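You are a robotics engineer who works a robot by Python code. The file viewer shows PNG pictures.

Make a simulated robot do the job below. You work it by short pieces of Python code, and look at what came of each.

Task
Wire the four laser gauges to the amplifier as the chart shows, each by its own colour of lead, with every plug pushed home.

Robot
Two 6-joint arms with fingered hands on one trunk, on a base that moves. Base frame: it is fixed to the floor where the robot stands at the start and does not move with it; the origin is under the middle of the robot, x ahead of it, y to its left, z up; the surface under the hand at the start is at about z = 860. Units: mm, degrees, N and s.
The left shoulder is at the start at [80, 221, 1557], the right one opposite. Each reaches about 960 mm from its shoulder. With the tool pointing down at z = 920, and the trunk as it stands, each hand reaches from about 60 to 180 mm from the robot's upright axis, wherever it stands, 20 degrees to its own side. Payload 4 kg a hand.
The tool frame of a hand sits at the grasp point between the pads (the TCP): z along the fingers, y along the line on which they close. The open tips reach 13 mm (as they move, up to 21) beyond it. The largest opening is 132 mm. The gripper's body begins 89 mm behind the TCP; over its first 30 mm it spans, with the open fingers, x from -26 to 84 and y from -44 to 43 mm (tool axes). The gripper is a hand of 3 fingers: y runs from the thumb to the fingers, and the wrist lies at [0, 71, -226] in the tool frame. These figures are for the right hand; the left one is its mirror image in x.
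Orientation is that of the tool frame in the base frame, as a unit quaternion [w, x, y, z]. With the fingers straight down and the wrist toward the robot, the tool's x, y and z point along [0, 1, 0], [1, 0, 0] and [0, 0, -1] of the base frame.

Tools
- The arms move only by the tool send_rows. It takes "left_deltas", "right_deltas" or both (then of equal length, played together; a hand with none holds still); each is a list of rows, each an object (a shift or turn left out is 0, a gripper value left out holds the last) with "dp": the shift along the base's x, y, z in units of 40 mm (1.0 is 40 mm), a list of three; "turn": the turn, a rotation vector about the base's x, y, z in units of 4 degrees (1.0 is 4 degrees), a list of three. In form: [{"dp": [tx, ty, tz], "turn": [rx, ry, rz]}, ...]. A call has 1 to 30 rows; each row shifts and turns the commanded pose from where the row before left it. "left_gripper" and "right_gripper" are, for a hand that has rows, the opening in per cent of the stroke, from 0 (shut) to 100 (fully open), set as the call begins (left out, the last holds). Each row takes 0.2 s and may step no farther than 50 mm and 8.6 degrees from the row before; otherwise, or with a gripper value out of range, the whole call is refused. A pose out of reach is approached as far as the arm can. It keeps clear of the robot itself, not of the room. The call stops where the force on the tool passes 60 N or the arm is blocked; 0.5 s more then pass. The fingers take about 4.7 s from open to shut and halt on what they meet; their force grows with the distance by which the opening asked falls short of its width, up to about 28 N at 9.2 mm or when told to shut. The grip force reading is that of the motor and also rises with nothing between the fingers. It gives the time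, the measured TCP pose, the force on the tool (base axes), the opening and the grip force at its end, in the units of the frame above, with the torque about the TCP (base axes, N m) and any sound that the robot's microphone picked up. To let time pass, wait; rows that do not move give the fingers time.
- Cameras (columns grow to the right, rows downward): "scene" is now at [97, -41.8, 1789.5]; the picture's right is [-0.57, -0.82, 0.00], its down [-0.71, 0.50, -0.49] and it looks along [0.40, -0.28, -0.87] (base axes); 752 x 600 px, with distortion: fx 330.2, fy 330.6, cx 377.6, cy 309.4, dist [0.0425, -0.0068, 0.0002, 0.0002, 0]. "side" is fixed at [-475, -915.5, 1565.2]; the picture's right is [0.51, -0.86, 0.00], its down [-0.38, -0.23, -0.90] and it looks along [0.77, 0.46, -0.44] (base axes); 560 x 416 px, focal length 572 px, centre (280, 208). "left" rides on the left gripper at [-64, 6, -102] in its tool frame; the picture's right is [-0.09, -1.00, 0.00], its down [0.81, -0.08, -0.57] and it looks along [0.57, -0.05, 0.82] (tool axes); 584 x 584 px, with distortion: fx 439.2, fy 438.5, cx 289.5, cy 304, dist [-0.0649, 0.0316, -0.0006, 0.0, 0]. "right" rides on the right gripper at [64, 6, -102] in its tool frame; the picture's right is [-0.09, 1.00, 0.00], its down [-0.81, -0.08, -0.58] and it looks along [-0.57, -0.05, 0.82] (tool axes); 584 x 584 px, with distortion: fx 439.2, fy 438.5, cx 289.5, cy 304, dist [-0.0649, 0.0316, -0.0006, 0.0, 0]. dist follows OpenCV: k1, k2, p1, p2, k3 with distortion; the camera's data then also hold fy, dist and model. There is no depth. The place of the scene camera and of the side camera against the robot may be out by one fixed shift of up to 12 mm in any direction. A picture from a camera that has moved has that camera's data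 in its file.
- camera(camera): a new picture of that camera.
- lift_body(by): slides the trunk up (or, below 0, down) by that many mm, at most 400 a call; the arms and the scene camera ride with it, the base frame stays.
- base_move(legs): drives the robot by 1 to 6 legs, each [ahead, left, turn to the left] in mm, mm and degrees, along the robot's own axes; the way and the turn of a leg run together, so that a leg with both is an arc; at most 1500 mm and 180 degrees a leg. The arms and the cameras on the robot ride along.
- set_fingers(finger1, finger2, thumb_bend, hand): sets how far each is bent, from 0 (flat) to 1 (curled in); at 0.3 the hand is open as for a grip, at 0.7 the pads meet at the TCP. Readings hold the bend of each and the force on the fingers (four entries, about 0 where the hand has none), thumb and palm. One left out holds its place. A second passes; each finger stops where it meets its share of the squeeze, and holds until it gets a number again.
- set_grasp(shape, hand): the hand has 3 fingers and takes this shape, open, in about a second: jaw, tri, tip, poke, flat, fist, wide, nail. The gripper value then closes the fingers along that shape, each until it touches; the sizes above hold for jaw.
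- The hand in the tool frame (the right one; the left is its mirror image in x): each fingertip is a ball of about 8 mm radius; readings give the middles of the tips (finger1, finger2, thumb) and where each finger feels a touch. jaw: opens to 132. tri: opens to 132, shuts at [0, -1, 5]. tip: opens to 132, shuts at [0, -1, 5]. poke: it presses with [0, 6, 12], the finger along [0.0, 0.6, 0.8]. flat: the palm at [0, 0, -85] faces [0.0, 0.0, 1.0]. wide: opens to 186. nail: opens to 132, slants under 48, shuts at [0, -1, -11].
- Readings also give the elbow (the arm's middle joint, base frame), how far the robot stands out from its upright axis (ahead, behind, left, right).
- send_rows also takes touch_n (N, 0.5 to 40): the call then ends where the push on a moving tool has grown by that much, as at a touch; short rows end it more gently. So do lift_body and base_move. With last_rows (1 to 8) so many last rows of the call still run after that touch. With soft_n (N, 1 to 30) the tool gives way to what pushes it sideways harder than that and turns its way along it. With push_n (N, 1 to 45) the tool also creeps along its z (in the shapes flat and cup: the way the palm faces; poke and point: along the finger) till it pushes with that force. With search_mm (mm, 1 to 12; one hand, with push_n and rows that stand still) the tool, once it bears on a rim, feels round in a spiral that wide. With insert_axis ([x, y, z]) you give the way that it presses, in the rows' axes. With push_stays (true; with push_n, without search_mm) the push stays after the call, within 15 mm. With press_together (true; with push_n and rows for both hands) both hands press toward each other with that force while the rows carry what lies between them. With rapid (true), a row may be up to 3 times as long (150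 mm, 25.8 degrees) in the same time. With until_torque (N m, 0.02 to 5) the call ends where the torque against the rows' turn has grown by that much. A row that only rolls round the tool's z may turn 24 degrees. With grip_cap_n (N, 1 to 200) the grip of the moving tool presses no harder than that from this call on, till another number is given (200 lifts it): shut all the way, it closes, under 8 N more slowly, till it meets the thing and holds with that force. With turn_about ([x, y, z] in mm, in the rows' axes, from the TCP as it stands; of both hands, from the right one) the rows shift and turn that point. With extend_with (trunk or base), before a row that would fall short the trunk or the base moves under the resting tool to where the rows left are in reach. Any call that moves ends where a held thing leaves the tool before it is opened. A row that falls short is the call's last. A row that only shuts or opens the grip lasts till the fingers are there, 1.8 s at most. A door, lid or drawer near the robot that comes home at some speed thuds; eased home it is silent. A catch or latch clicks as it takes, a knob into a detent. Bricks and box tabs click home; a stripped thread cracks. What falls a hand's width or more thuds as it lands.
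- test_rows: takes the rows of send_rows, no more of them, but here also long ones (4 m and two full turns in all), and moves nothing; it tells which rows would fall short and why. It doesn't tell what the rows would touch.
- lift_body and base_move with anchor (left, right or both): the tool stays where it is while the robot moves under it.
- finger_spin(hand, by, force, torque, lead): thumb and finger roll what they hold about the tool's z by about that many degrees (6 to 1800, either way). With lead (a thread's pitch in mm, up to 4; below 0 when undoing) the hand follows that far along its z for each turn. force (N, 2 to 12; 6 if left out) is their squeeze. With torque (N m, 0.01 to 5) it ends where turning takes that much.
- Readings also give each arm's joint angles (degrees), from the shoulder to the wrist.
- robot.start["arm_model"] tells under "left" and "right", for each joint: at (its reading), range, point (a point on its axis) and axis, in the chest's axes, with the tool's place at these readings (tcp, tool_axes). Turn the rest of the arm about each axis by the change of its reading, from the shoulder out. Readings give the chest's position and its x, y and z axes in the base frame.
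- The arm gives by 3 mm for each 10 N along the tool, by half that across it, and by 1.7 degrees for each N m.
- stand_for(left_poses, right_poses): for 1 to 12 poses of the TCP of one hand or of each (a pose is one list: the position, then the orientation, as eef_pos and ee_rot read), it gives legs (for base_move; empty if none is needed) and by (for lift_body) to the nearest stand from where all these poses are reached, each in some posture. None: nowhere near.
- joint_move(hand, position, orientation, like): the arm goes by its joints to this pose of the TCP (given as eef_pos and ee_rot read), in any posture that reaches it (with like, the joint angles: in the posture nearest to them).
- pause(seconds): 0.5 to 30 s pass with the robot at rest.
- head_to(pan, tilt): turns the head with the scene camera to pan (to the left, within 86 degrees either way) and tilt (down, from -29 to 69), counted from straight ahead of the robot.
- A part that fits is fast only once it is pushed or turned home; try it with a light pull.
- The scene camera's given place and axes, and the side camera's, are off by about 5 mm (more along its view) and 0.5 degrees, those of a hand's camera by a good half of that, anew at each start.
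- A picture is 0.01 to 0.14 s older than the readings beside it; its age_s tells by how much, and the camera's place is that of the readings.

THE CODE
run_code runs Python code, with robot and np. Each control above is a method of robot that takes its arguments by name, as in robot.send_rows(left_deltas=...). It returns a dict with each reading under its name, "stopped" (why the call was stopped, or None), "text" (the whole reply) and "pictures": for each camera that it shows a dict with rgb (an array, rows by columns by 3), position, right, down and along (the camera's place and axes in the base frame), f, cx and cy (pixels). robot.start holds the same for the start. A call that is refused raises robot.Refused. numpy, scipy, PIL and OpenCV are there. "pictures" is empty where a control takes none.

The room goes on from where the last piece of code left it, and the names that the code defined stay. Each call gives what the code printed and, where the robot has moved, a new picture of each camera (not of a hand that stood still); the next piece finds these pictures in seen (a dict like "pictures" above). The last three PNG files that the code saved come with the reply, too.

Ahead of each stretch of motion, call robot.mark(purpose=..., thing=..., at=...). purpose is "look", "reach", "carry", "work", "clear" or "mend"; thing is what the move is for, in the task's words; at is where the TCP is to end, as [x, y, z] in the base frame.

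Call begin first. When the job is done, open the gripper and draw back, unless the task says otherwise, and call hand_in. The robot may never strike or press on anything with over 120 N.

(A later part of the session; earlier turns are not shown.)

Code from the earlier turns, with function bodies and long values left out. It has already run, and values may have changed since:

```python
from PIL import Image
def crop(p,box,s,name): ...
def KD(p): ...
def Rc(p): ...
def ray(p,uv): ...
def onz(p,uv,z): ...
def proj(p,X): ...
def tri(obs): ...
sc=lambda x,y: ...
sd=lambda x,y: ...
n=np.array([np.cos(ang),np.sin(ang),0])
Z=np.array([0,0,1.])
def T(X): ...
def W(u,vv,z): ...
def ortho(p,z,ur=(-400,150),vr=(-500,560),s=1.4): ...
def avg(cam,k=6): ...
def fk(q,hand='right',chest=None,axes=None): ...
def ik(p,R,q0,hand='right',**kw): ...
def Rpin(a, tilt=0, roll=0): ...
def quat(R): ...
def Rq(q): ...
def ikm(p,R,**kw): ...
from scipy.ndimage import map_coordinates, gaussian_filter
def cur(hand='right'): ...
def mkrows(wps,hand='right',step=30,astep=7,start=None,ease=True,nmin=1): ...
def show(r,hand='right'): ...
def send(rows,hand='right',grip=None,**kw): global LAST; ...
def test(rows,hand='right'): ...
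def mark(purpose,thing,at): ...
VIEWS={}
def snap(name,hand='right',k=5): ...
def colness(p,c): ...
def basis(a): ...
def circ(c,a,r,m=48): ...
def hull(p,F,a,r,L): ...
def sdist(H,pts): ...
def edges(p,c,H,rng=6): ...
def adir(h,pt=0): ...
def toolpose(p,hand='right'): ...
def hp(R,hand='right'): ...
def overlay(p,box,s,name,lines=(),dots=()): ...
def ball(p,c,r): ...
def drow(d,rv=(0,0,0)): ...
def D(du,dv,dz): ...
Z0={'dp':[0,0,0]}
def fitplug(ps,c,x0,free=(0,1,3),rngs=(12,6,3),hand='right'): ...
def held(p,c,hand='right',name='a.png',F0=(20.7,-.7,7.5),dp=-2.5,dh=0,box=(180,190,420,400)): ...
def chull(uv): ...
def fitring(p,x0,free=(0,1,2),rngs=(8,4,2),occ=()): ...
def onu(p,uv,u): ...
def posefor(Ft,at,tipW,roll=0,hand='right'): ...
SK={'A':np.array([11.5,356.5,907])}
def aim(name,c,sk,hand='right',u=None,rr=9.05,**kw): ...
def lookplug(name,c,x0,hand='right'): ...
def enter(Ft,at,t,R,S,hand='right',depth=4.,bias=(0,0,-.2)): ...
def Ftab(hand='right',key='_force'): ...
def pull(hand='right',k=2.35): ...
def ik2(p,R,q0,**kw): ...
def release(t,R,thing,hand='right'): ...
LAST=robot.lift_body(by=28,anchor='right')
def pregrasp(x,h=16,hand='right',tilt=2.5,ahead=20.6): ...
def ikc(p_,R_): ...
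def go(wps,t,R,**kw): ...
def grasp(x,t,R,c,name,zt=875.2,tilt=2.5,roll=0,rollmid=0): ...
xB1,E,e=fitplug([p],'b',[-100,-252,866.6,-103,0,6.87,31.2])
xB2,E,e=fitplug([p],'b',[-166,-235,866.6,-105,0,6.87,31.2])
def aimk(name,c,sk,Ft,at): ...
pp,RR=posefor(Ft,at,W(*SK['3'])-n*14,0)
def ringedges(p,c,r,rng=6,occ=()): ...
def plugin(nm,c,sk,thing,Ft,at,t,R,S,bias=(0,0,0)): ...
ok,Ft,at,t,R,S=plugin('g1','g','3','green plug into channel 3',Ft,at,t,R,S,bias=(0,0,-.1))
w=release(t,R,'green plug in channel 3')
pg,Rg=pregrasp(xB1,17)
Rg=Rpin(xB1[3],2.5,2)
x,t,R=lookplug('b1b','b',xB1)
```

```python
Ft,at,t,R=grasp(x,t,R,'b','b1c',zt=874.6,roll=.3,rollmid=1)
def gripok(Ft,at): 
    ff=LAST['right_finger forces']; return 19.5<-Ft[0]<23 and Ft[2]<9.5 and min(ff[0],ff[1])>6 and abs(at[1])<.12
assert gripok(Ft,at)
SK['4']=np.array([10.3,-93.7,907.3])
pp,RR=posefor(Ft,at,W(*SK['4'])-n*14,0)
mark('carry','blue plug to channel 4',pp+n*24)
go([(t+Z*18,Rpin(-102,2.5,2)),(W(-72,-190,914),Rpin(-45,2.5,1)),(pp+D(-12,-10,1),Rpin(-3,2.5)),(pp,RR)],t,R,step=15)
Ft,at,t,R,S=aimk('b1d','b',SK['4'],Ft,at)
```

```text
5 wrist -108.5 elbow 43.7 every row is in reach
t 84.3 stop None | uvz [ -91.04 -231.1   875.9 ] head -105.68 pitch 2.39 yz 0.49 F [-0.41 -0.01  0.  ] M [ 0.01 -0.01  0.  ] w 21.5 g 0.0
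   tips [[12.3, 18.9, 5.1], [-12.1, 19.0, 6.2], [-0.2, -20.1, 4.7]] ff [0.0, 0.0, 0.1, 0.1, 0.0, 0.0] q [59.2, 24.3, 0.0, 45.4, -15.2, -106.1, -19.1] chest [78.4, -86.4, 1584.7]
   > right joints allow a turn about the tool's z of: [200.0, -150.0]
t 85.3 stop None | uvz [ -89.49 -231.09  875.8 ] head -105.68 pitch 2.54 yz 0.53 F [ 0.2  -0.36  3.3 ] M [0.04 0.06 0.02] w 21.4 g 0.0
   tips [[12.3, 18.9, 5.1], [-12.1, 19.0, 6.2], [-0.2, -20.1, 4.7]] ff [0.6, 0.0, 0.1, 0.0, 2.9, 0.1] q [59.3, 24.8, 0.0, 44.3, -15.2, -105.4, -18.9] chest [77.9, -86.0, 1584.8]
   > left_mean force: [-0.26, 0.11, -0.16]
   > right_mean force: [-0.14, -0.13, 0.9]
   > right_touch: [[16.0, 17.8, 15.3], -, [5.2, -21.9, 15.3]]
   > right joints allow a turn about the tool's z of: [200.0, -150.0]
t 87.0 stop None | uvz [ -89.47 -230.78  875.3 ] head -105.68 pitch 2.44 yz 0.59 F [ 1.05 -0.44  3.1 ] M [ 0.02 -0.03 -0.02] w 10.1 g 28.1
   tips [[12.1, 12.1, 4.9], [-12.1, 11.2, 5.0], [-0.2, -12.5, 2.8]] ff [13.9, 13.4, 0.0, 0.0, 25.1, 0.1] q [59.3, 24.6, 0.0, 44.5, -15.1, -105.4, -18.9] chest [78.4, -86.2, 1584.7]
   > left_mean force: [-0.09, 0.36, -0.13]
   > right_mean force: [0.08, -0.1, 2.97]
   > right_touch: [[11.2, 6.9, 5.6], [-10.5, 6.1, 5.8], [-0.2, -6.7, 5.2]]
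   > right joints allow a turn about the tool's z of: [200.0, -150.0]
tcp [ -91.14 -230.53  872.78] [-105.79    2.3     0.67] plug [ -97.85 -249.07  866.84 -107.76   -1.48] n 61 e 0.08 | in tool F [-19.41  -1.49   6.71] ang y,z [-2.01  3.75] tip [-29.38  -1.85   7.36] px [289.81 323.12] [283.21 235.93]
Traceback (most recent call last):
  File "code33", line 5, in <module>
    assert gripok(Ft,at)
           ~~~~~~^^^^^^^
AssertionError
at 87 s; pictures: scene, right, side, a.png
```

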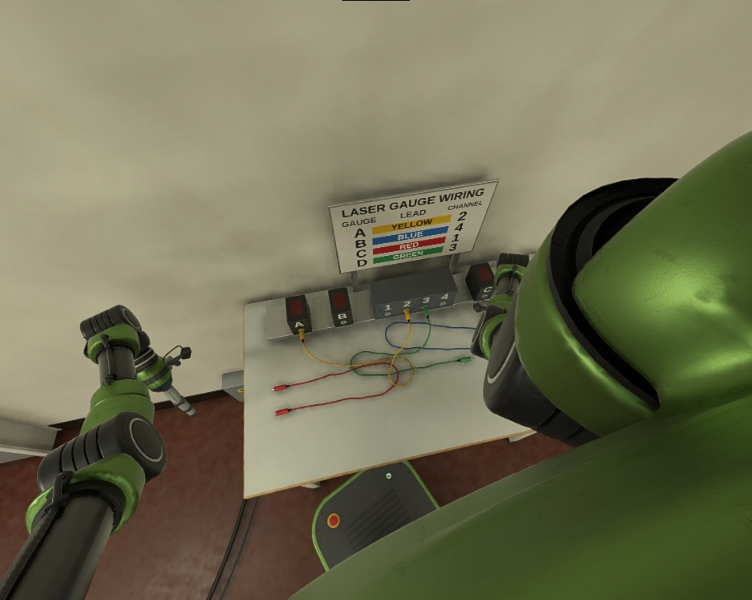

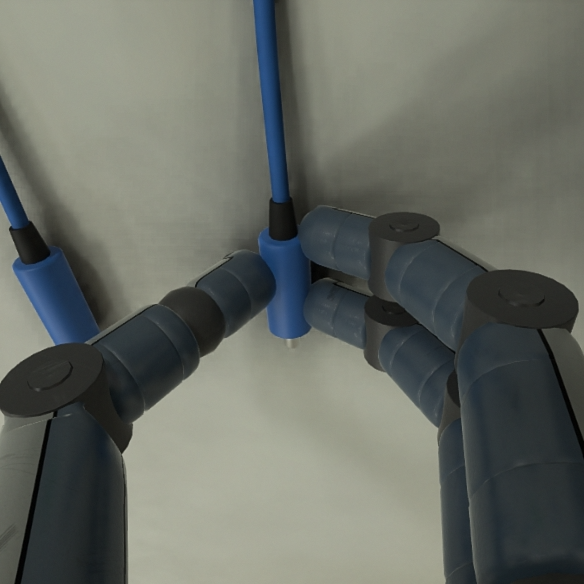

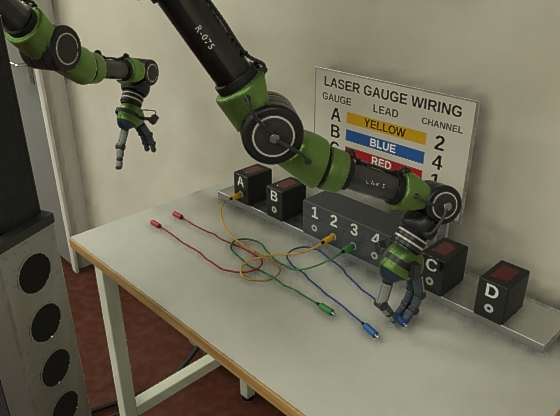

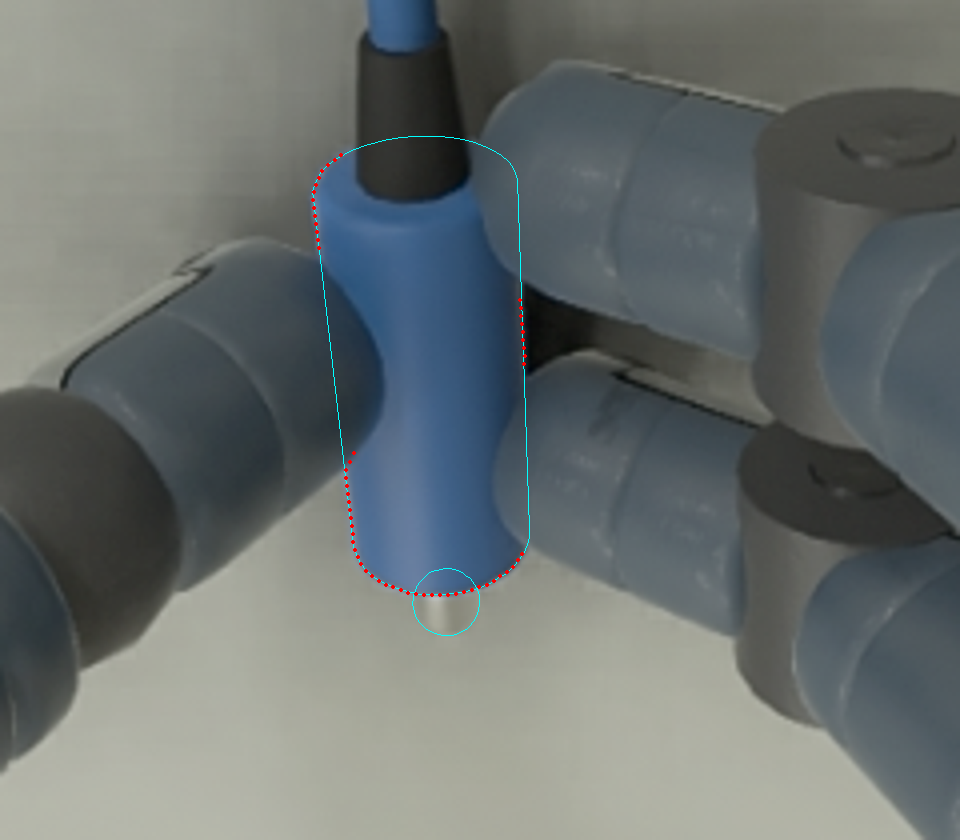

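```python
def gripok(Ft,at): 
    ff=LAST['right_finger forces']; return 19.<-Ft[0]<23 and Ft[2]<9.5 and min(ff[0],ff[1])>6 and abs(at[1])<.12
def flat(at):
    a=at.copy(); a[2]=.3*a[2]+.7*np.sin(np.radians(2.4)); return a/np.linalg.norm(a)
SK['4']=np.array([10.3,-93.7,907.3])
pp,RR=posefor(Ft,flat(at),W(*SK['4'])-n*14,0)
mark('carry','blue plug to channel 4',pp+n*24)
go([(t+Z*18,Rpin(-102,2.5,2)),(W(-72,-190,914),Rpin(-45,2.5,1)),(pp+D(-12,-10,1),Rpin(-3,2.5)),(pp,RR)],t,R,step=15)
Ft,at,t,R,S=aimk('b1d','b',SK['4'],Ft,at)
```

```text
19 wrist -108.2 elbow 46.3 every row is in reach
t 91.3 stop None | uvz [-35.04 -93.56 913.5 ] head 2.12 pitch 3.15 yz -0.33 F [-0.33 -0.71 -0.7 ] M [0.04 0.   0.  ] w 10.1 g 27.8
   tips [[12.1, 12.1, 4.9], [-12.1, 11.2, 5.0], [-0.2, -12.5, 2.8]] ff [12.6, 11.9, 0.0, 0.1, 24.4, 0.0] q [34.4, 1.1, 0.0, 83.5, -40.0, -74.6, -94.9] chest [77.8, -85.0, 1585.0]
   > right_touch: [[12.0, 7.3, 5.9], [-10.8, 6.1, 7.1], [0.5, -6.9, 4.1]]
   > right joints allow a turn about the tool's z of: [80.0, -60.0]
tcp [-34.9  -94.39 911.84] [ 2.1   3.09 -0.4 ] plug [-14.02 -95.2  904.98   0.55   1.2 ] n 60 e 0.11 | in tool F [-20.44  -1.51   7.98] ang y,z [-1.54  1.9 ] tip [-30.43  -1.78   8.31] px [290.04 323.24] [282.64 235.49]
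ring [ 11.43 -93.83 904.89] 90 0.08 | socket - tip [15.45  1.27 -0.3 ]
at 91 s; pictures: scene, right, side, a.png
```

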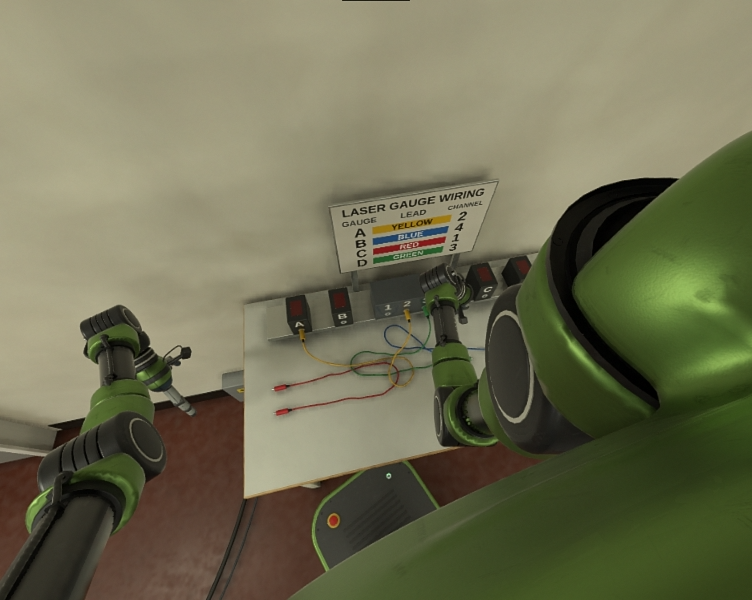

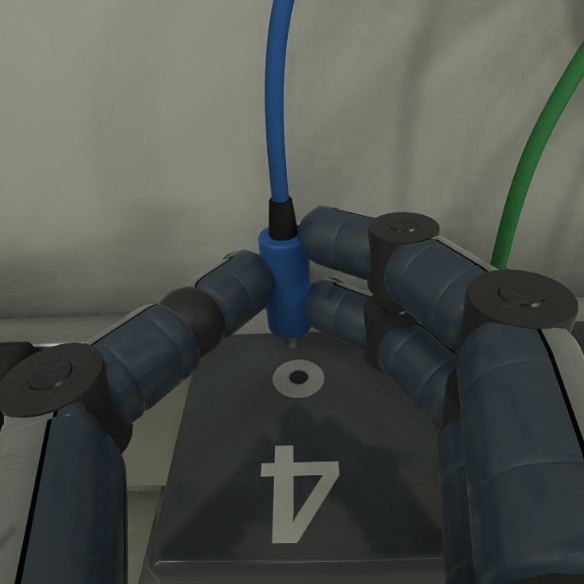

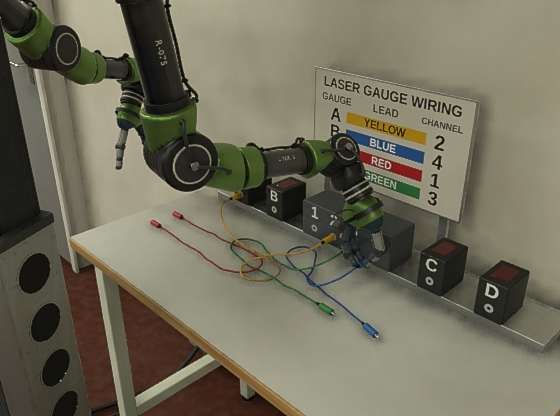

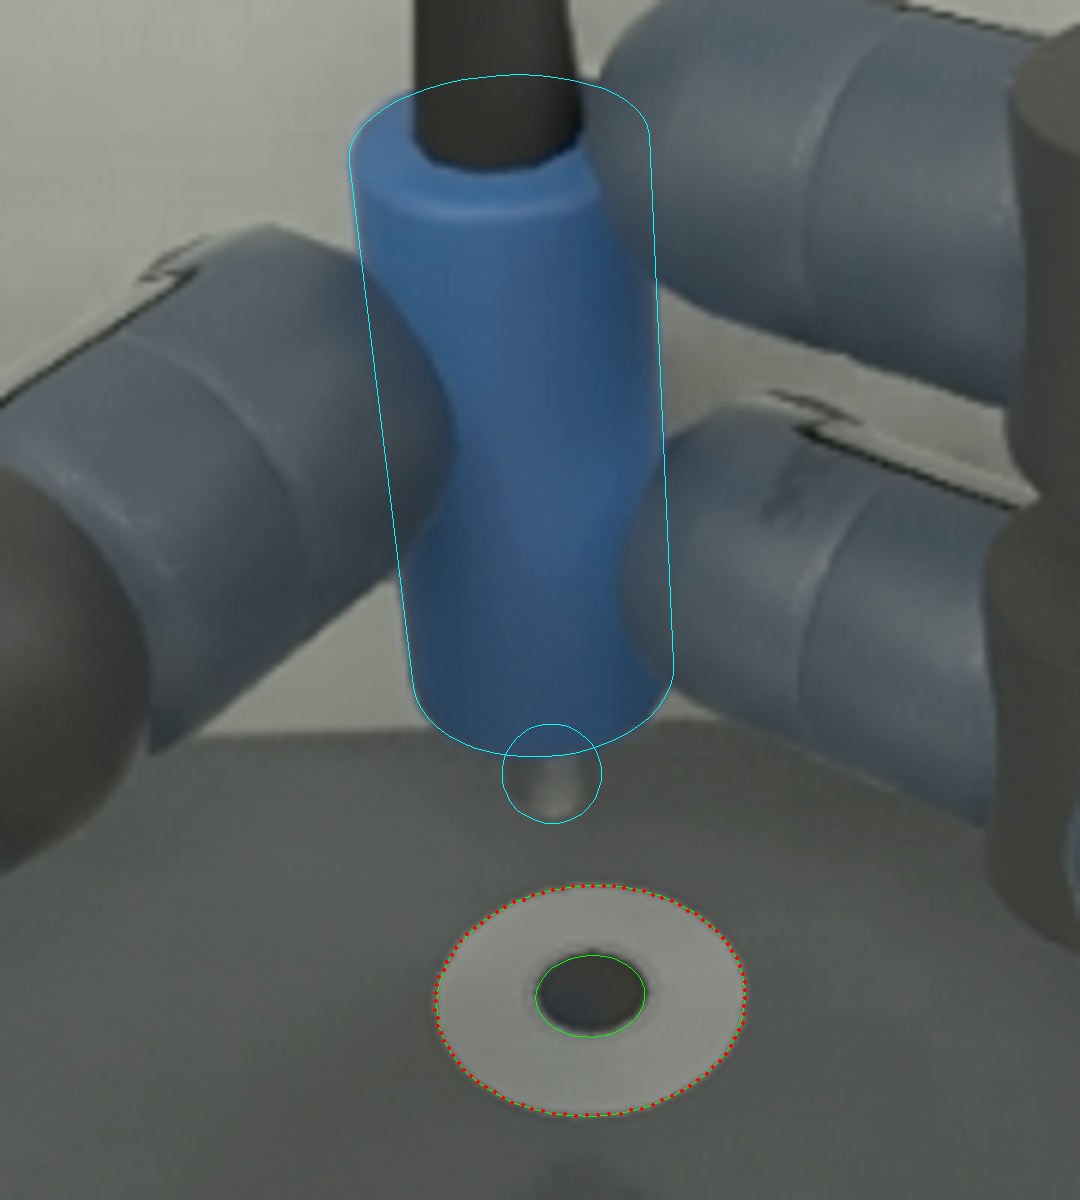

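```python
def pull(hand='right',k=2.25):
    d=(-Ftab(hand)[0]+2.8)/k
    return send([drow(-n*d/4)]*4+[Z0]*2,hand)
ok,Ft,at,t,R,S=plugin('b1','b','4','blue plug into channel 4',Ft,at,t,R,S,bias=(0,0,0)); print(ok)
Image.fromarray(ortho(avg('side'),870)).save('b.png')
```

```text
t 93.6 stop None | uvz [-16.12 -91.87 913.3 ] head 1.66 pitch 2.44 yz -0.17 F [-2.76  1.02  1.9 ] M [-0.   -0.02  0.01] w 10.5 g 28.0
   tips [[12.4, 10.8, 3.8], [-12.1, 11.2, 5.0], [-0.2, -12.5, 2.8]] ff [12.7, 13.3, 0.0, 0.0, 26.3, 0.0] q [33.7, 4.4, 0.0, 79.5, -40.1, -75.4, -93.9] chest [76.8, -84.2, 1584.8]
   > right_touch: [[10.9, 6.0, 6.0], [-10.6, 5.3, 6.1], [-0.4, -6.9, 4.7]]
   > right joints allow a turn about the tool's z of: [90.0, -60.0]
tcp [-17.41 -93.74 913.13] [ 1.57  2.51 -0.31] plug [  3.04 -94.83 906.97   0.19   1.77] n 60 e 0.10 | in tool F [-20.13  -1.61   7.06] ang y,z [-1.38  0.75] tip [-30.12  -1.85   7.19] px [289.66 324.26] [281.85 234.94]
ring [ 10.72 -94.83 907.2 ] 63 0.12 | socket - tip [-2.32 -0.04 -0.08]
t 96.3 stop None | uvz [ -9.21 -90.63 913.6 ] head 1.44 pitch 2.00 yz -0.34 F [-10.31  -2.47   2.2 ] M [-0.06  0.02 -0.05] w 10.7 g 28.3
   tips [[12.4, 10.8, 3.8], [-12.3, 10.0, 4.1], [0.0, -13.3, 3.6]] ff [12.6, 12.0, 0.0, 0.0, 28.1, 0.1] q [33.2, 6.1, 0.0, 77.5, -40.3, -76.0, -93.4] chest [76.0, -84.0, 1585.1]
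   > right_touch: [[12.4, 5.6, 5.6], [-10.7, 5.0, 5.8], [0.4, -6.8, 5.2]]
   > right joints allow a turn about the tool's z of: [280.0, -60.0]
   > heard: snap
tcp [ -9.8  -92.12 912.55] [ 1.36  1.94 -0.26] plug [ 10.1  -94.   906.32  -0.98   1.13] n 58 e 0.09 | in tool F [-19.62  -2.32   6.91] ang y,z [-2.33  0.82] tip [-29.62  -2.72   7.05] px [287.25 323.46] [280.96 233.7 ]
ring [  9.53 -94.08 906.95] 34 0.09 | socket - tip [-10.57   0.1    0.44]
t 97.5 stop None | uvz [ -8.66 -91.52 913.6 ] head 1.55 pitch 2.33 yz -0.18 F [-1.43 -1.63  0.5 ] M [-0.01 -0.03 -0.05] w 10.7 g 28.2
   tips [[12.4, 10.8, 3.8], [-12.3, 10.0, 4.1], [0.0, -13.3, 3.6]] ff [12.4, 11.2, 0.0, 0.0, 25.8, 0.0] q [33.3, 5.6, 0.0, 78.3, -40.2, -75.8, -93.6] chest [77.0, -85.0, 1586.0]
   > left_mean force: [0.08, 0.15, 0.48]
   > right_mean force: [-3.27, -0.53, -0.03]
   > right_touch: [[10.3, 5.3, 5.3], [-10.8, 5.3, 7.3], [-0.2, -7.6, 4.5]]
   > right joints allow a turn about the tool's z of: [100.0, -60.0]
tcp [ -9.54 -91.48 913.98] [ 1.56  2.29 -0.39] plug [ 10.73 -93.3  907.29  -0.85   0.21] n 56 e 0.09 | in tool F [-19.92  -2.33   7.51] ang y,z [-2.39  2.09] tip [-29.9   -2.74   7.88] px [287.32 323.03] [281.16 234.88]
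ring [ 10.74 -93.36 907.17] 32 0.07 | socket - tip [-9.98  0.09 -0.15]
True
at 98 s; pictures: scene, right, side, a.png, b.png
```

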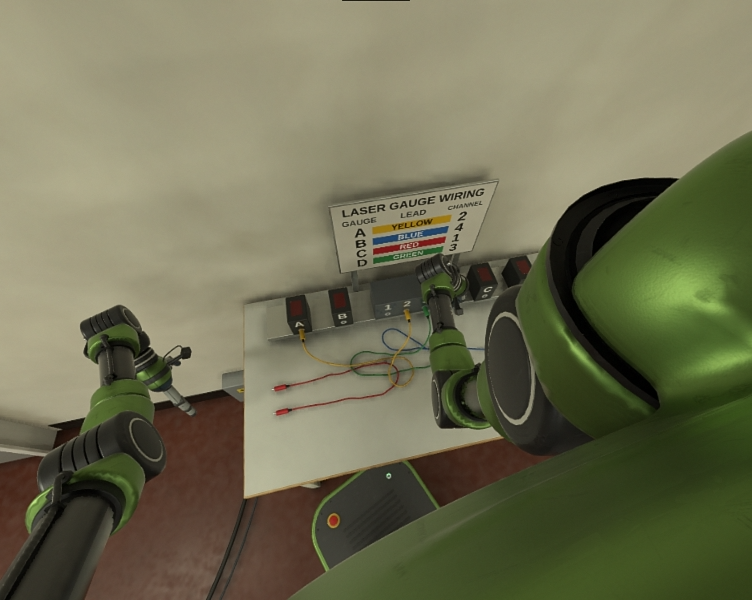

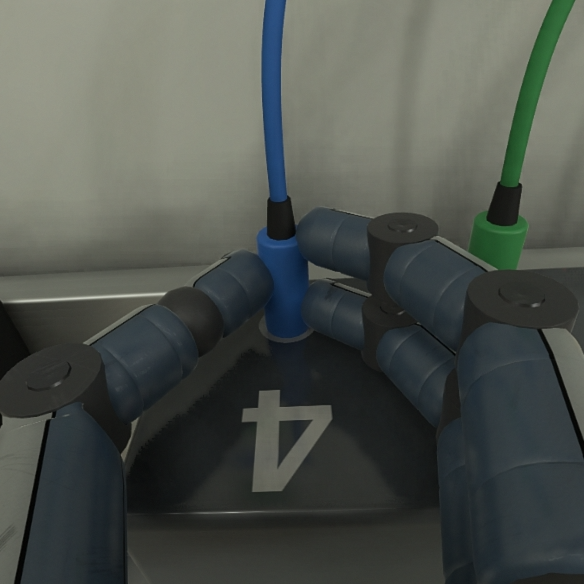

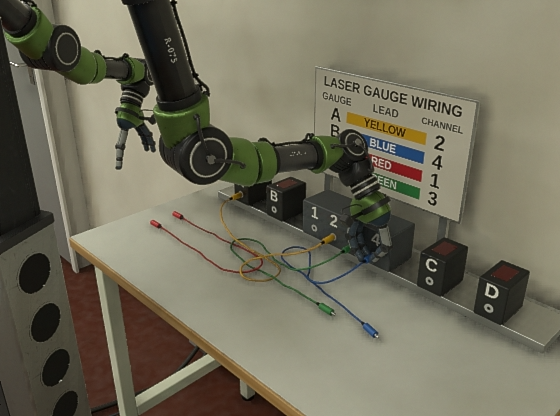

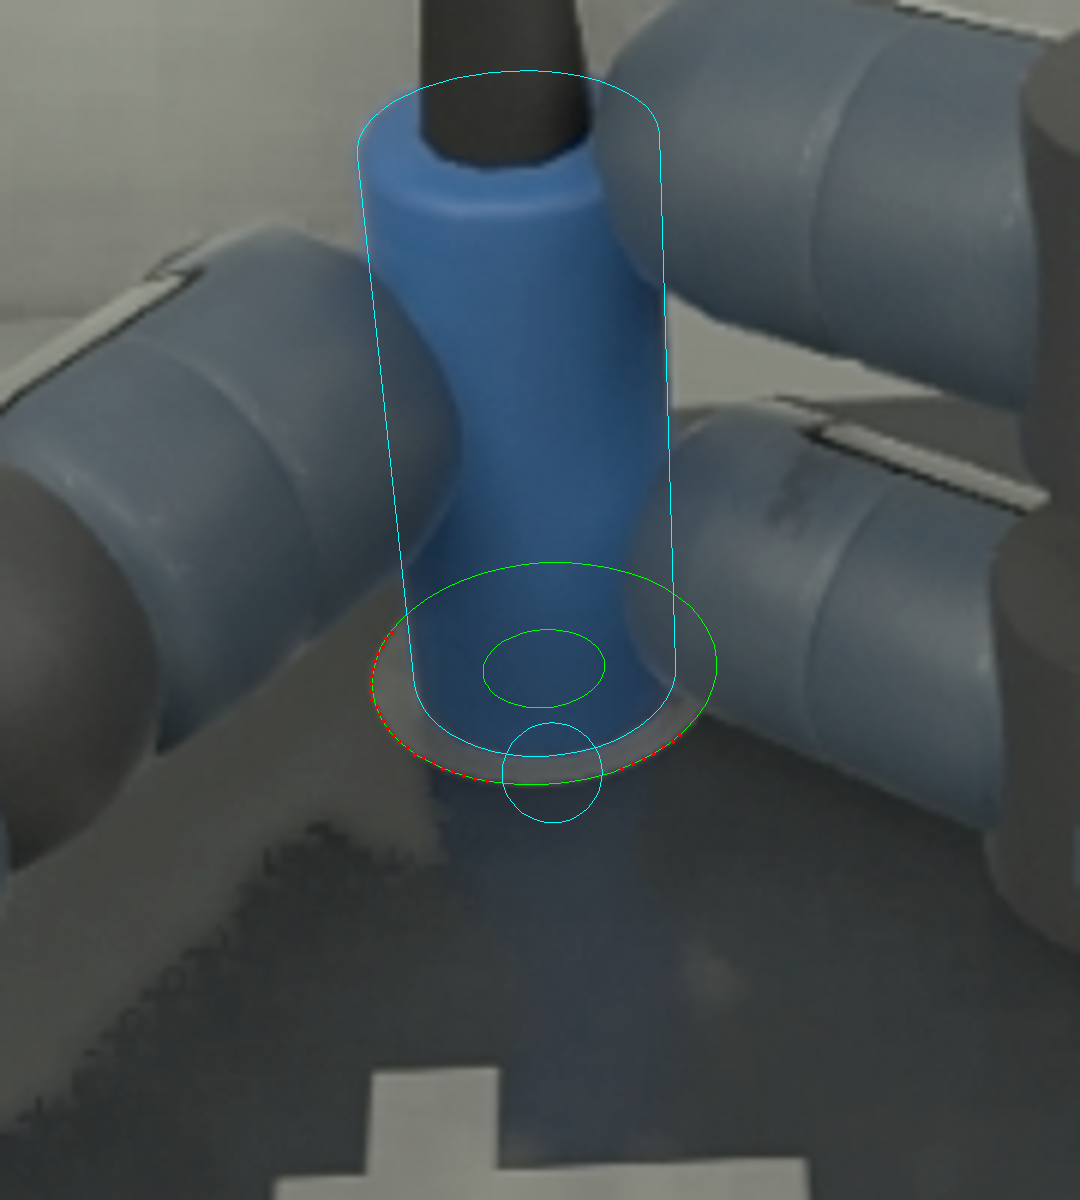

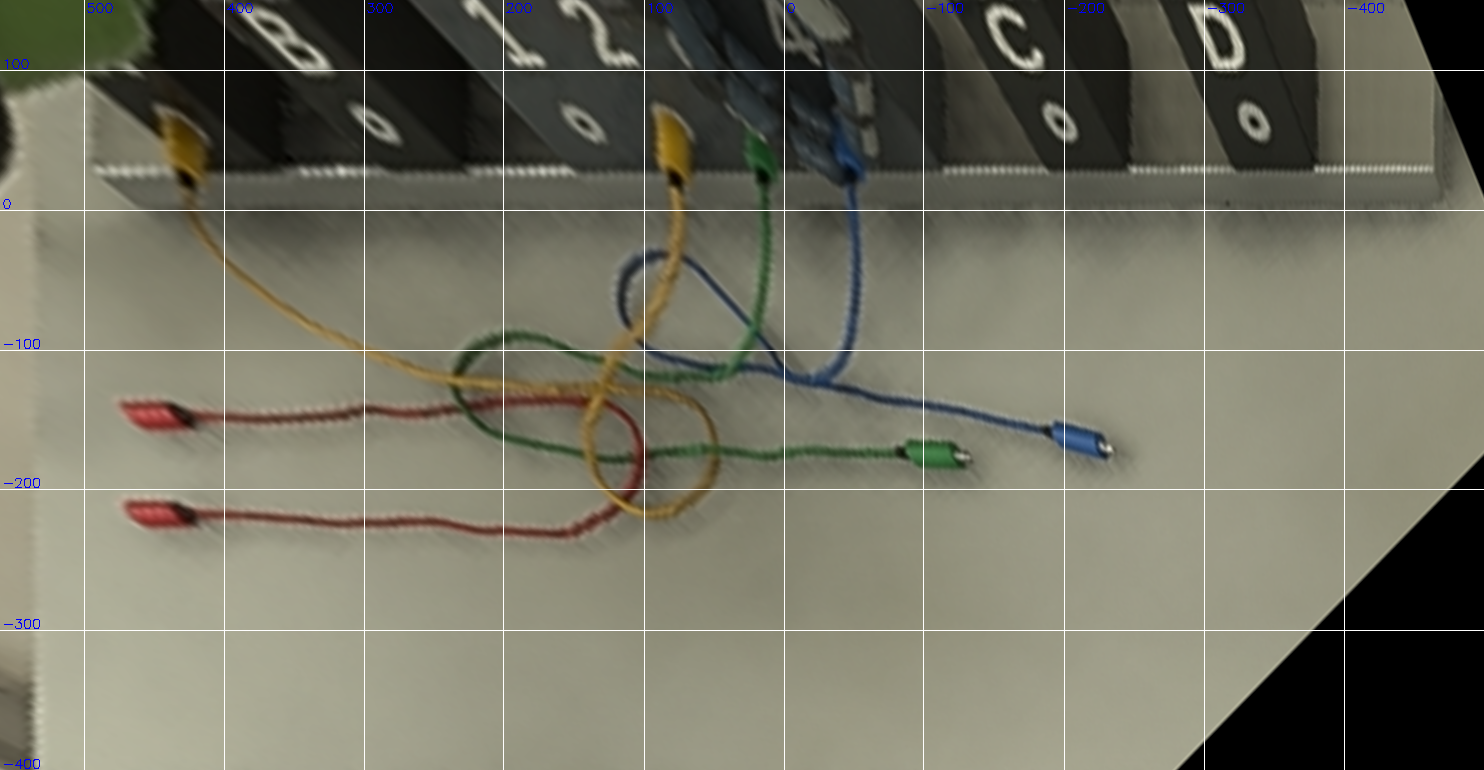

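```python
def finishpull():
    for i in range(2):
        f=(Ftab(key='_mean force')[0]+Ftab()[0])/2
        if f>1.6: return f
        d=(2.8-f)/2.7; send([drow(-n*d/2)]*2+[Z0]*2)
    return (Ftab(key='_mean force')[0]+Ftab()[0])/2
f=finishpull(); print(f)
Ft,at,t,R,S=aimk('b1_pull2','b',SK['4'],Ft,at)
assert f>1.5 and (T(S)-T(t+R@Ft))[0]<.7
w=release(t,R,'blue plug in channel 4')
xB2,E,e=fitplug([VIEWS['b1b']],'b',xB2); print(xB2,len(E[0]),e)
pg,Rg=pregrasp(xB2,17); Rg=Rpin(xB2[3],2.5,4)
mark('reach','blue lead, second plug',pg-Z*17)
go(w+[(W(-105,-165,930),Rpin(-60,2.5,3)),(pg+Z*10,Rg),(pg,Rg)],t,R,step=20)
x,t,R=lookplug('b2b','b',xB2)
```

```text
t 98.4 stop None | uvz [ -8.97 -91.5  913.8 ] head 1.66 pitch 2.56 yz -0.16 F [ 2.59 -1.16 -1.4 ] M [ 0.01 -0.02  0.  ] w 10.7 g 27.7
   tips [[12.4, 10.8, 3.8], [-12.3, 10.0, 4.1], [0.0, -13.3, 3.6]] ff [12.0, 10.7, 0.0, 0.0, 25.3, 0.0] q [33.4, 5.3, 0.0, 78.8, -40.1, -75.7, -93.7] chest [78.1, -86.0, 1585.3]
   > left_mean force: [-0.2, 0.08, -0.36]
   > right_mean force: [1.55, -1.52, -0.9]
   > right_touch: [[11.3, 5.3, 5.9], [-11.0, 4.4, 6.3], [-0.4, -6.7, 5.3]]
   > right joints allow a turn about the tool's z of: [100.0, -60.0]
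2.2426986672453433
tcp [ -9.79 -92.05 913.15] [ 1.58  2.44 -0.3 ] plug [ 10.74 -93.87 906.32  -0.81  -0.09] n 57 e 0.10 | in tool F [-20.17  -2.35   7.71] ang y,z [-2.38  2.54] tip [-30.15  -2.76   8.15] px [287.33 323.28] [281.15 235.82]
ring [ 10.49 -93.89 906.49] 33 0.08 | socket - tip [-10.26   0.12   0.19]
t 100.0 stop None | uvz [ -9.96 -90.52 914.2 ] head 1.66 pitch 2.32 yz -0.07 F [-1.4   0.97  0.8 ] M [-0.02 -0.03  0.01] w 25.9 g 0.0
   tips [[11.2, 21.1, 4.3], [-12.3, 21.4, 4.8], [-0.2, -23.6, 4.3]] ff [0.1, 0.0, 0.0, 0.0, 0.0, 0.0] q [33.4, 5.4, 0.0, 78.5, -40.1, -75.6, -93.7] chest [78.2, -84.8, 1583.2]
   > right joints allow a turn about the tool's z of: [100.0, -60.0]
[-164.31 -230.92  866.6  -105.35    0.      6.87   31.2 ] 124 0.07244705063579504
20 wrist -113.6 elbow 71.9 every row is in reach
t 104.5 stop None | uvz [-160.12 -210.38  891.8 ] head -105.49 pitch 2.47 yz 3.86 F [-0.18 -0.88  0.4 ] M [0.04 0.03 0.03] w 25.9 g 0.0
   tips [[11.2, 21.1, 4.3], [-12.3, 21.4, 4.8], [-0.2, -23.6, 4.3]] ff [0.0, 0.0, 0.0, 0.0, 0.0, 0.1] q [63.1, 7.5, 0.0, 72.8, -17.3, -112.1, -25.8] chest [78.5, -85.5, 1584.3]
   > right joints allow a turn about the tool's z of: [200.0, -140.0]
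tcp [-160.2  -210.43  889.94] [-105.51    2.52    3.73] plug [-164.64 -231.43  866.6  -105.51] 119 0.06 free z [-164.69 -231.62  866.32 -105.51] 0.1
at 104 s; pictures: scene, right, side, a.png
```

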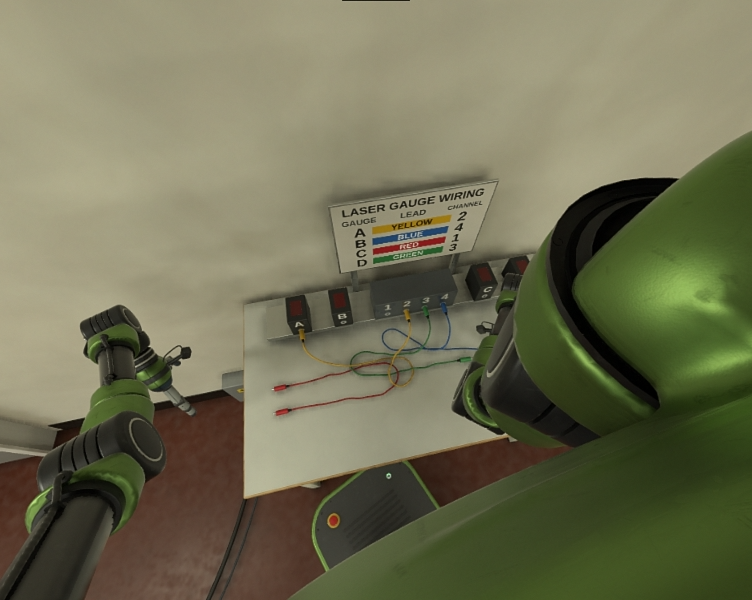

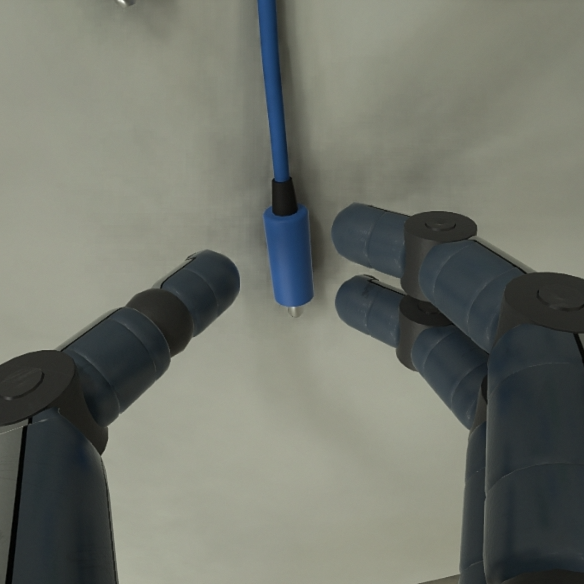

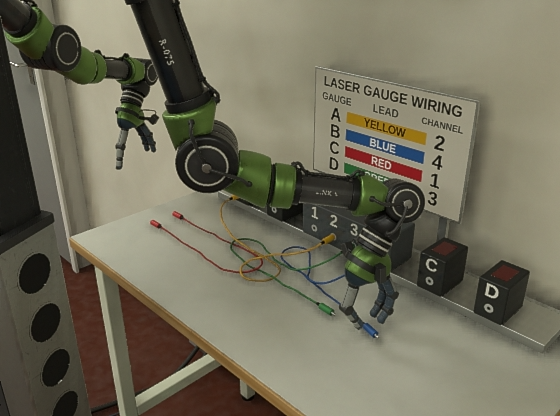

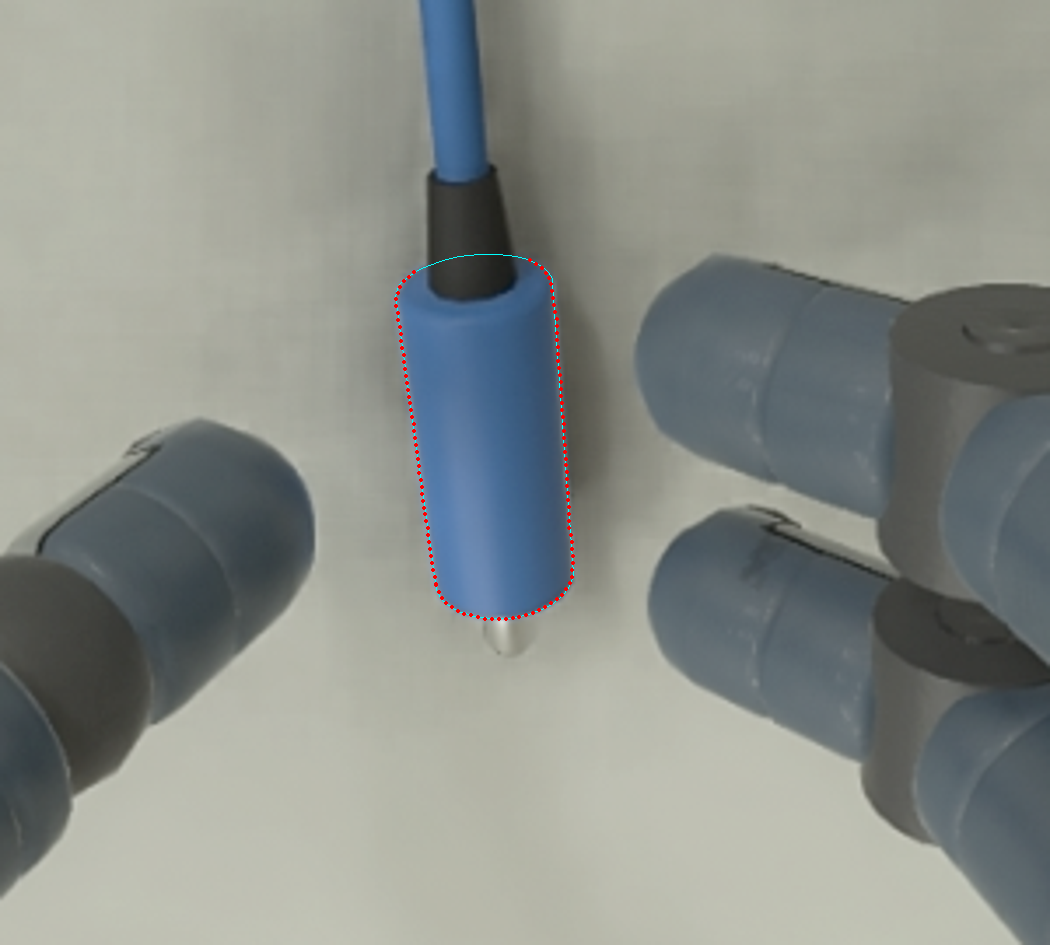

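```python
Ft,at,t,R=grasp(x,t,R,'b','b2c',zt=874.6,roll=.2,rollmid=2)
assert gripok(Ft,at)
SK['B']=np.array([11,226.3,907.])
pp,RR=posefor(Ft,flat(at),W(*SK['B'])-n*14,0)
mark('carry','blue plug to gauge B',pp+n*24)
go([(t+Z*18,Rpin(-101,2.5,4)),(W(-120,-185,935),Rpin(-45,2.5,3)),(W(-98,-90,978),Rpin(-10,2.5)),(W(-95,20,972),Rpin(10,2.5)),(W(-90,130,945),Rpin(15,2.5))],t,R,step=22)
p=snap('b2m'); held(p,'b',F0=(-Ft[0],Ft[1],Ft[2]),dh=-2.5,name=None)
crop(avg('side'),(140,150,420,350),4.5,'a.png')
```

```text
5 wrist -111.8 elbow 63.5 every row is in reach
t 105.8 stop None | uvz [-156.74 -212.57  876.7 ] head -105.42 pitch 2.35 yz 0.64 F [ 0.3  -0.33  0.3 ] M [-0.02  0.   -0.02] w 23.3 g 0.1
   tips [[11.8, 19.7, 6.1], [-11.5, 18.5, 4.6], [0.5, -20.0, 4.3]] ff [0.0, 0.1, 0.0, 0.0, 0.0, 0.0] q [62.4, 11.4, 0.0, 64.5, -17.8, -111.0, -24.3] chest [78.5, -85.6, 1584.3]
   > right joints allow a turn about the tool's z of: [200.0, -140.0]
t 106.5 stop None | uvz [-155.33 -212.4   874.1 ] head -105.42 pitch 2.35 yz 0.64 F [-1.08  0.54  1.7 ] M [ 0.01 -0.02  0.02] w 23.6 g 0.0
   tips [[12.0, 19.0, 6.6], [-11.5, 18.5, 4.6], [0.5, -20.0, 4.3]] ff [1.2, 0.0, 0.0, 0.1, 0.0, 0.0] q [62.3, 11.6, 0.0, 63.9, -17.8, -110.7, -24.2] chest [78.4, -85.4, 1584.4]
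   > left_mean force: [-0.07, -0.13, 0.01]
   > right_mean force: [-0.15, -0.01, -0.06]
   > right_touch: [[15.3, 19.0, 14.6], -, -]
   > right joints allow a turn about the tool's z of: [200.0, -140.0]
t 108.3 stop None | uvz [-157.7  -212.83  875.3 ] head -105.42 pitch 2.35 yz 0.64 F [ 1.17 -0.51  2.  ] M [ 0.02 -0.04 -0.03] w 12.2 g 28.1
   tips [[11.7, 11.2, 5.5], [-11.7, 11.8, 5.6], [0.2, -12.2, 1.5]] ff [13.1, 11.2, 0.1, 0.1, 23.7, 0.0] q [62.4, 11.6, 0.0, 63.8, -17.7, -110.5, -24.2] chest [78.4, -85.3, 1584.3]
   > left_mean force: [0.1, -0.08, 0.02]
   > right_mean force: [0.16, -0.11, 1.88]
   > right_touch: [[11.9, 7.0, 7.3], [-11.7, 7.6, 5.1], [0.3, -6.3, 4.2]]
   > right joints allow a turn about the tool's z of: [200.0, -140.0]
tcp [-156.26 -212.98  873.08] [-105.38    2.29    0.6 ] plug [-161.82 -232.16  867.1  -104.29   -0.62] n 59 e 0.08 | in tool F [-19.71  -0.34   6.77] ang y,z [1.06 2.91] tip [-29.7   -0.16   7.28] px [293.56 323.5 ] [281.41 236.12]
26 wrist -110.8 elbow 67.0 every row is in reach
t 114.1 stop None | uvz [-91.56 132.42 947.2 ] head 14.88 pitch 2.75 yz -0.22 F [ 0.34 -0.11 -0.7 ] M [ 0.   -0.01  0.  ] w 12.1 g 28.1
   tips [[11.7, 11.2, 5.5], [-12.5, 10.3, 4.2], [0.2, -12.2, 1.5]] ff [11.7, 11.2, 0.0, 0.0, 23.8, 0.0] q [-2.4, -6.7, 0.0, 97.2, -40.0, -95.0, -80.4] chest [78.0, -82.9, 1586.0]
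   > right_touch: [[11.3, 5.8, 6.2], [-11.8, 6.9, 5.6], [-0.6, -6.8, 4.3]]
   > right joints allow a turn about the tool's z of: [30.0, -80.0]
tcp [-92.75 132.59 944.46] [14.85  2.63 -0.07] plug [-72.2  137.41 937.68  16.18   2.51] n 51 e 0.14 | in tool F [-20.77  -0.6    7.74] ang y,z [1.33 0.13] tip [-30.77  -0.37   7.76] px [293.01 324.3 ] [280.43 235.53]
at 114 s; pictures: scene, right, side, a.png
```

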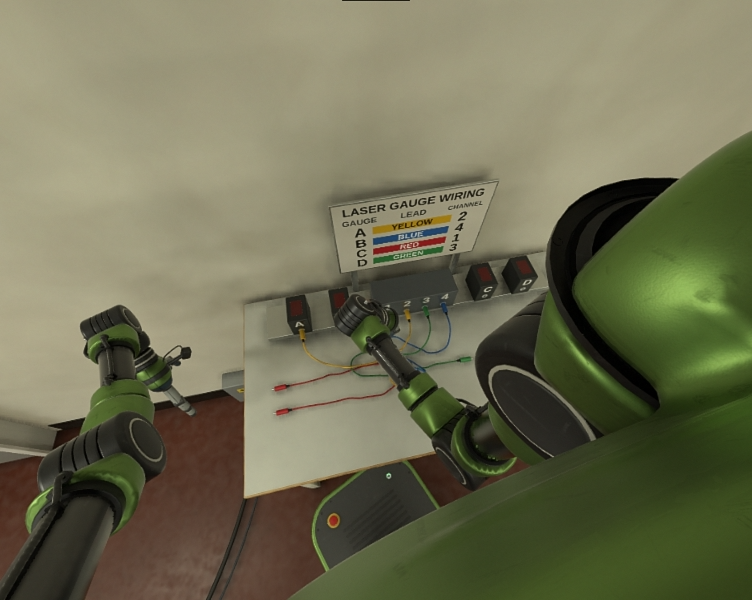

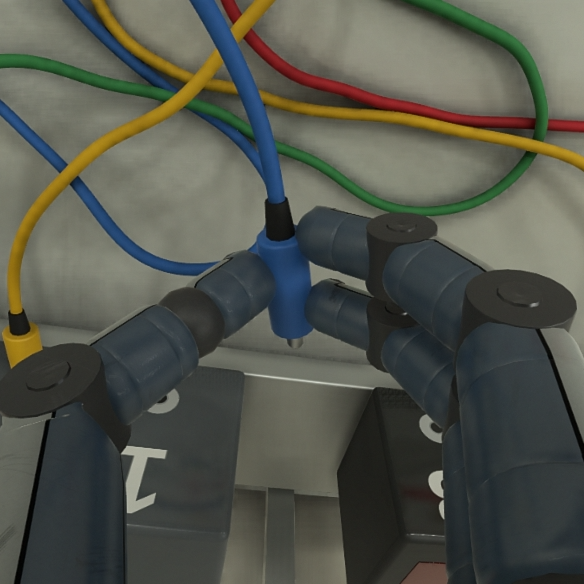

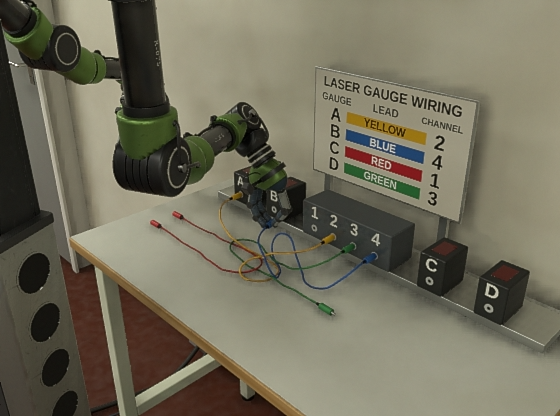

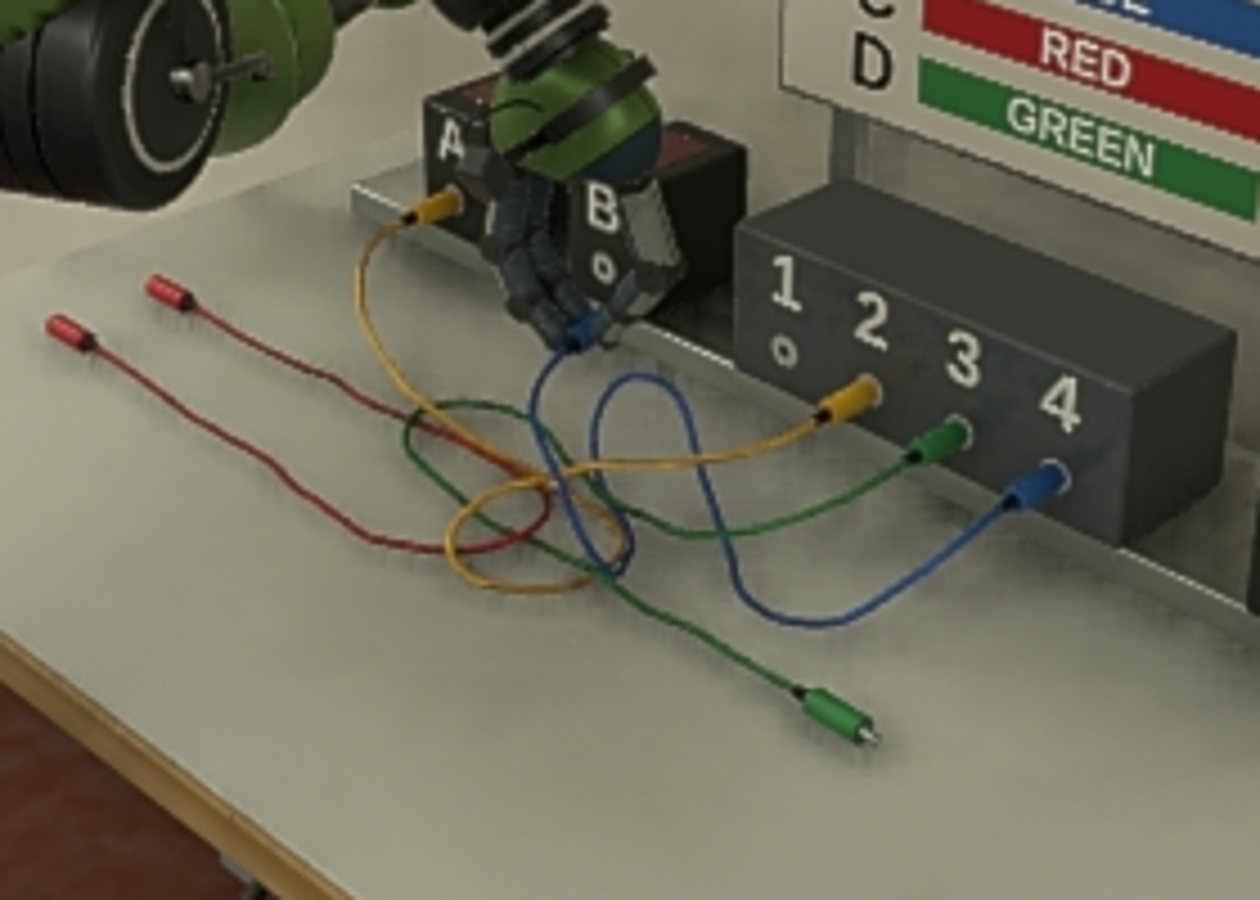

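```python
Ft,at=held(p,'b',F0=(20.3,-.5,7.3),dh=1,name=None); t,R=toolpose(p)
pp,RR=posefor(Ft,flat(at),W(*SK['B'])-n*14,0)
print(ikc(pp+n*26,RR))
go([(pp+D(-14,-8,3),Rpin(1,2)),(pp,RR)],t,R,step=18)
Ft,at,t,R,S=aimk('b2d','b',SK['B'],Ft,at)
```

```text
tcp [-92.75 132.59 944.46] [14.85  2.63 -0.07] plug [-72.42 137.36 937.84  16.15   1.73] n 50 e 0.12 | in tool F [-20.55  -0.6    7.57] ang y,z [1.3 0.9] tip [-30.55  -0.37   7.73] px [292.97 324.09] [280.4  235.77]
(array([ -7.61,  17.93,   0.  ,  61.13, -34.58, -99.63, -56.99]), np.float64(3.8537668819939784e-13))
9 wrist -102.2 elbow 67.0 every row is in reach
t 116.3 stop None | uvz [-32.65 224.65 913.8 ] head -1.34 pitch 1.98 yz -0.06 F [-0.03  0.51  0.3 ] M [-0.01 -0.01 -0.02] w 12.2 g 28.2
   tips [[12.3, 11.3, 4.3], [-12.5, 10.3, 4.2], [0.8, -12.9, 2.9]] ff [11.5, 10.5, 0.1, 0.0, 24.5, 0.0] q [-9.3, 13.1, 0.0, 68.6, -34.4, -102.6, -57.2] chest [79.0, -84.0, 1585.8]
   > right_touch: [[11.4, 6.3, 5.5], [-12.0, 6.2, 6.1], [0.4, -7.4, 4.1]]
   > right joints allow a turn about the tool's z of: [40.0, -110.0]
tcp [-32.07 225.16 912.7 ] [-1.33  1.9  -0.21] plug [-11.06 223.72 905.68   0.27   1.91] n 56 e 0.15 | in tool F [-20.79  -0.93   7.72] ang y,z [ 1.6  -0.01] tip [-30.79  -0.65   7.71] px [292.   324.48] [278.76 235.67]
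ring [ 12.42 225.74 906.96] 90 0.1 | socket - tip [13.49  1.97  0.94]
at 116 s; pictures: scene, right, side, a.png
```

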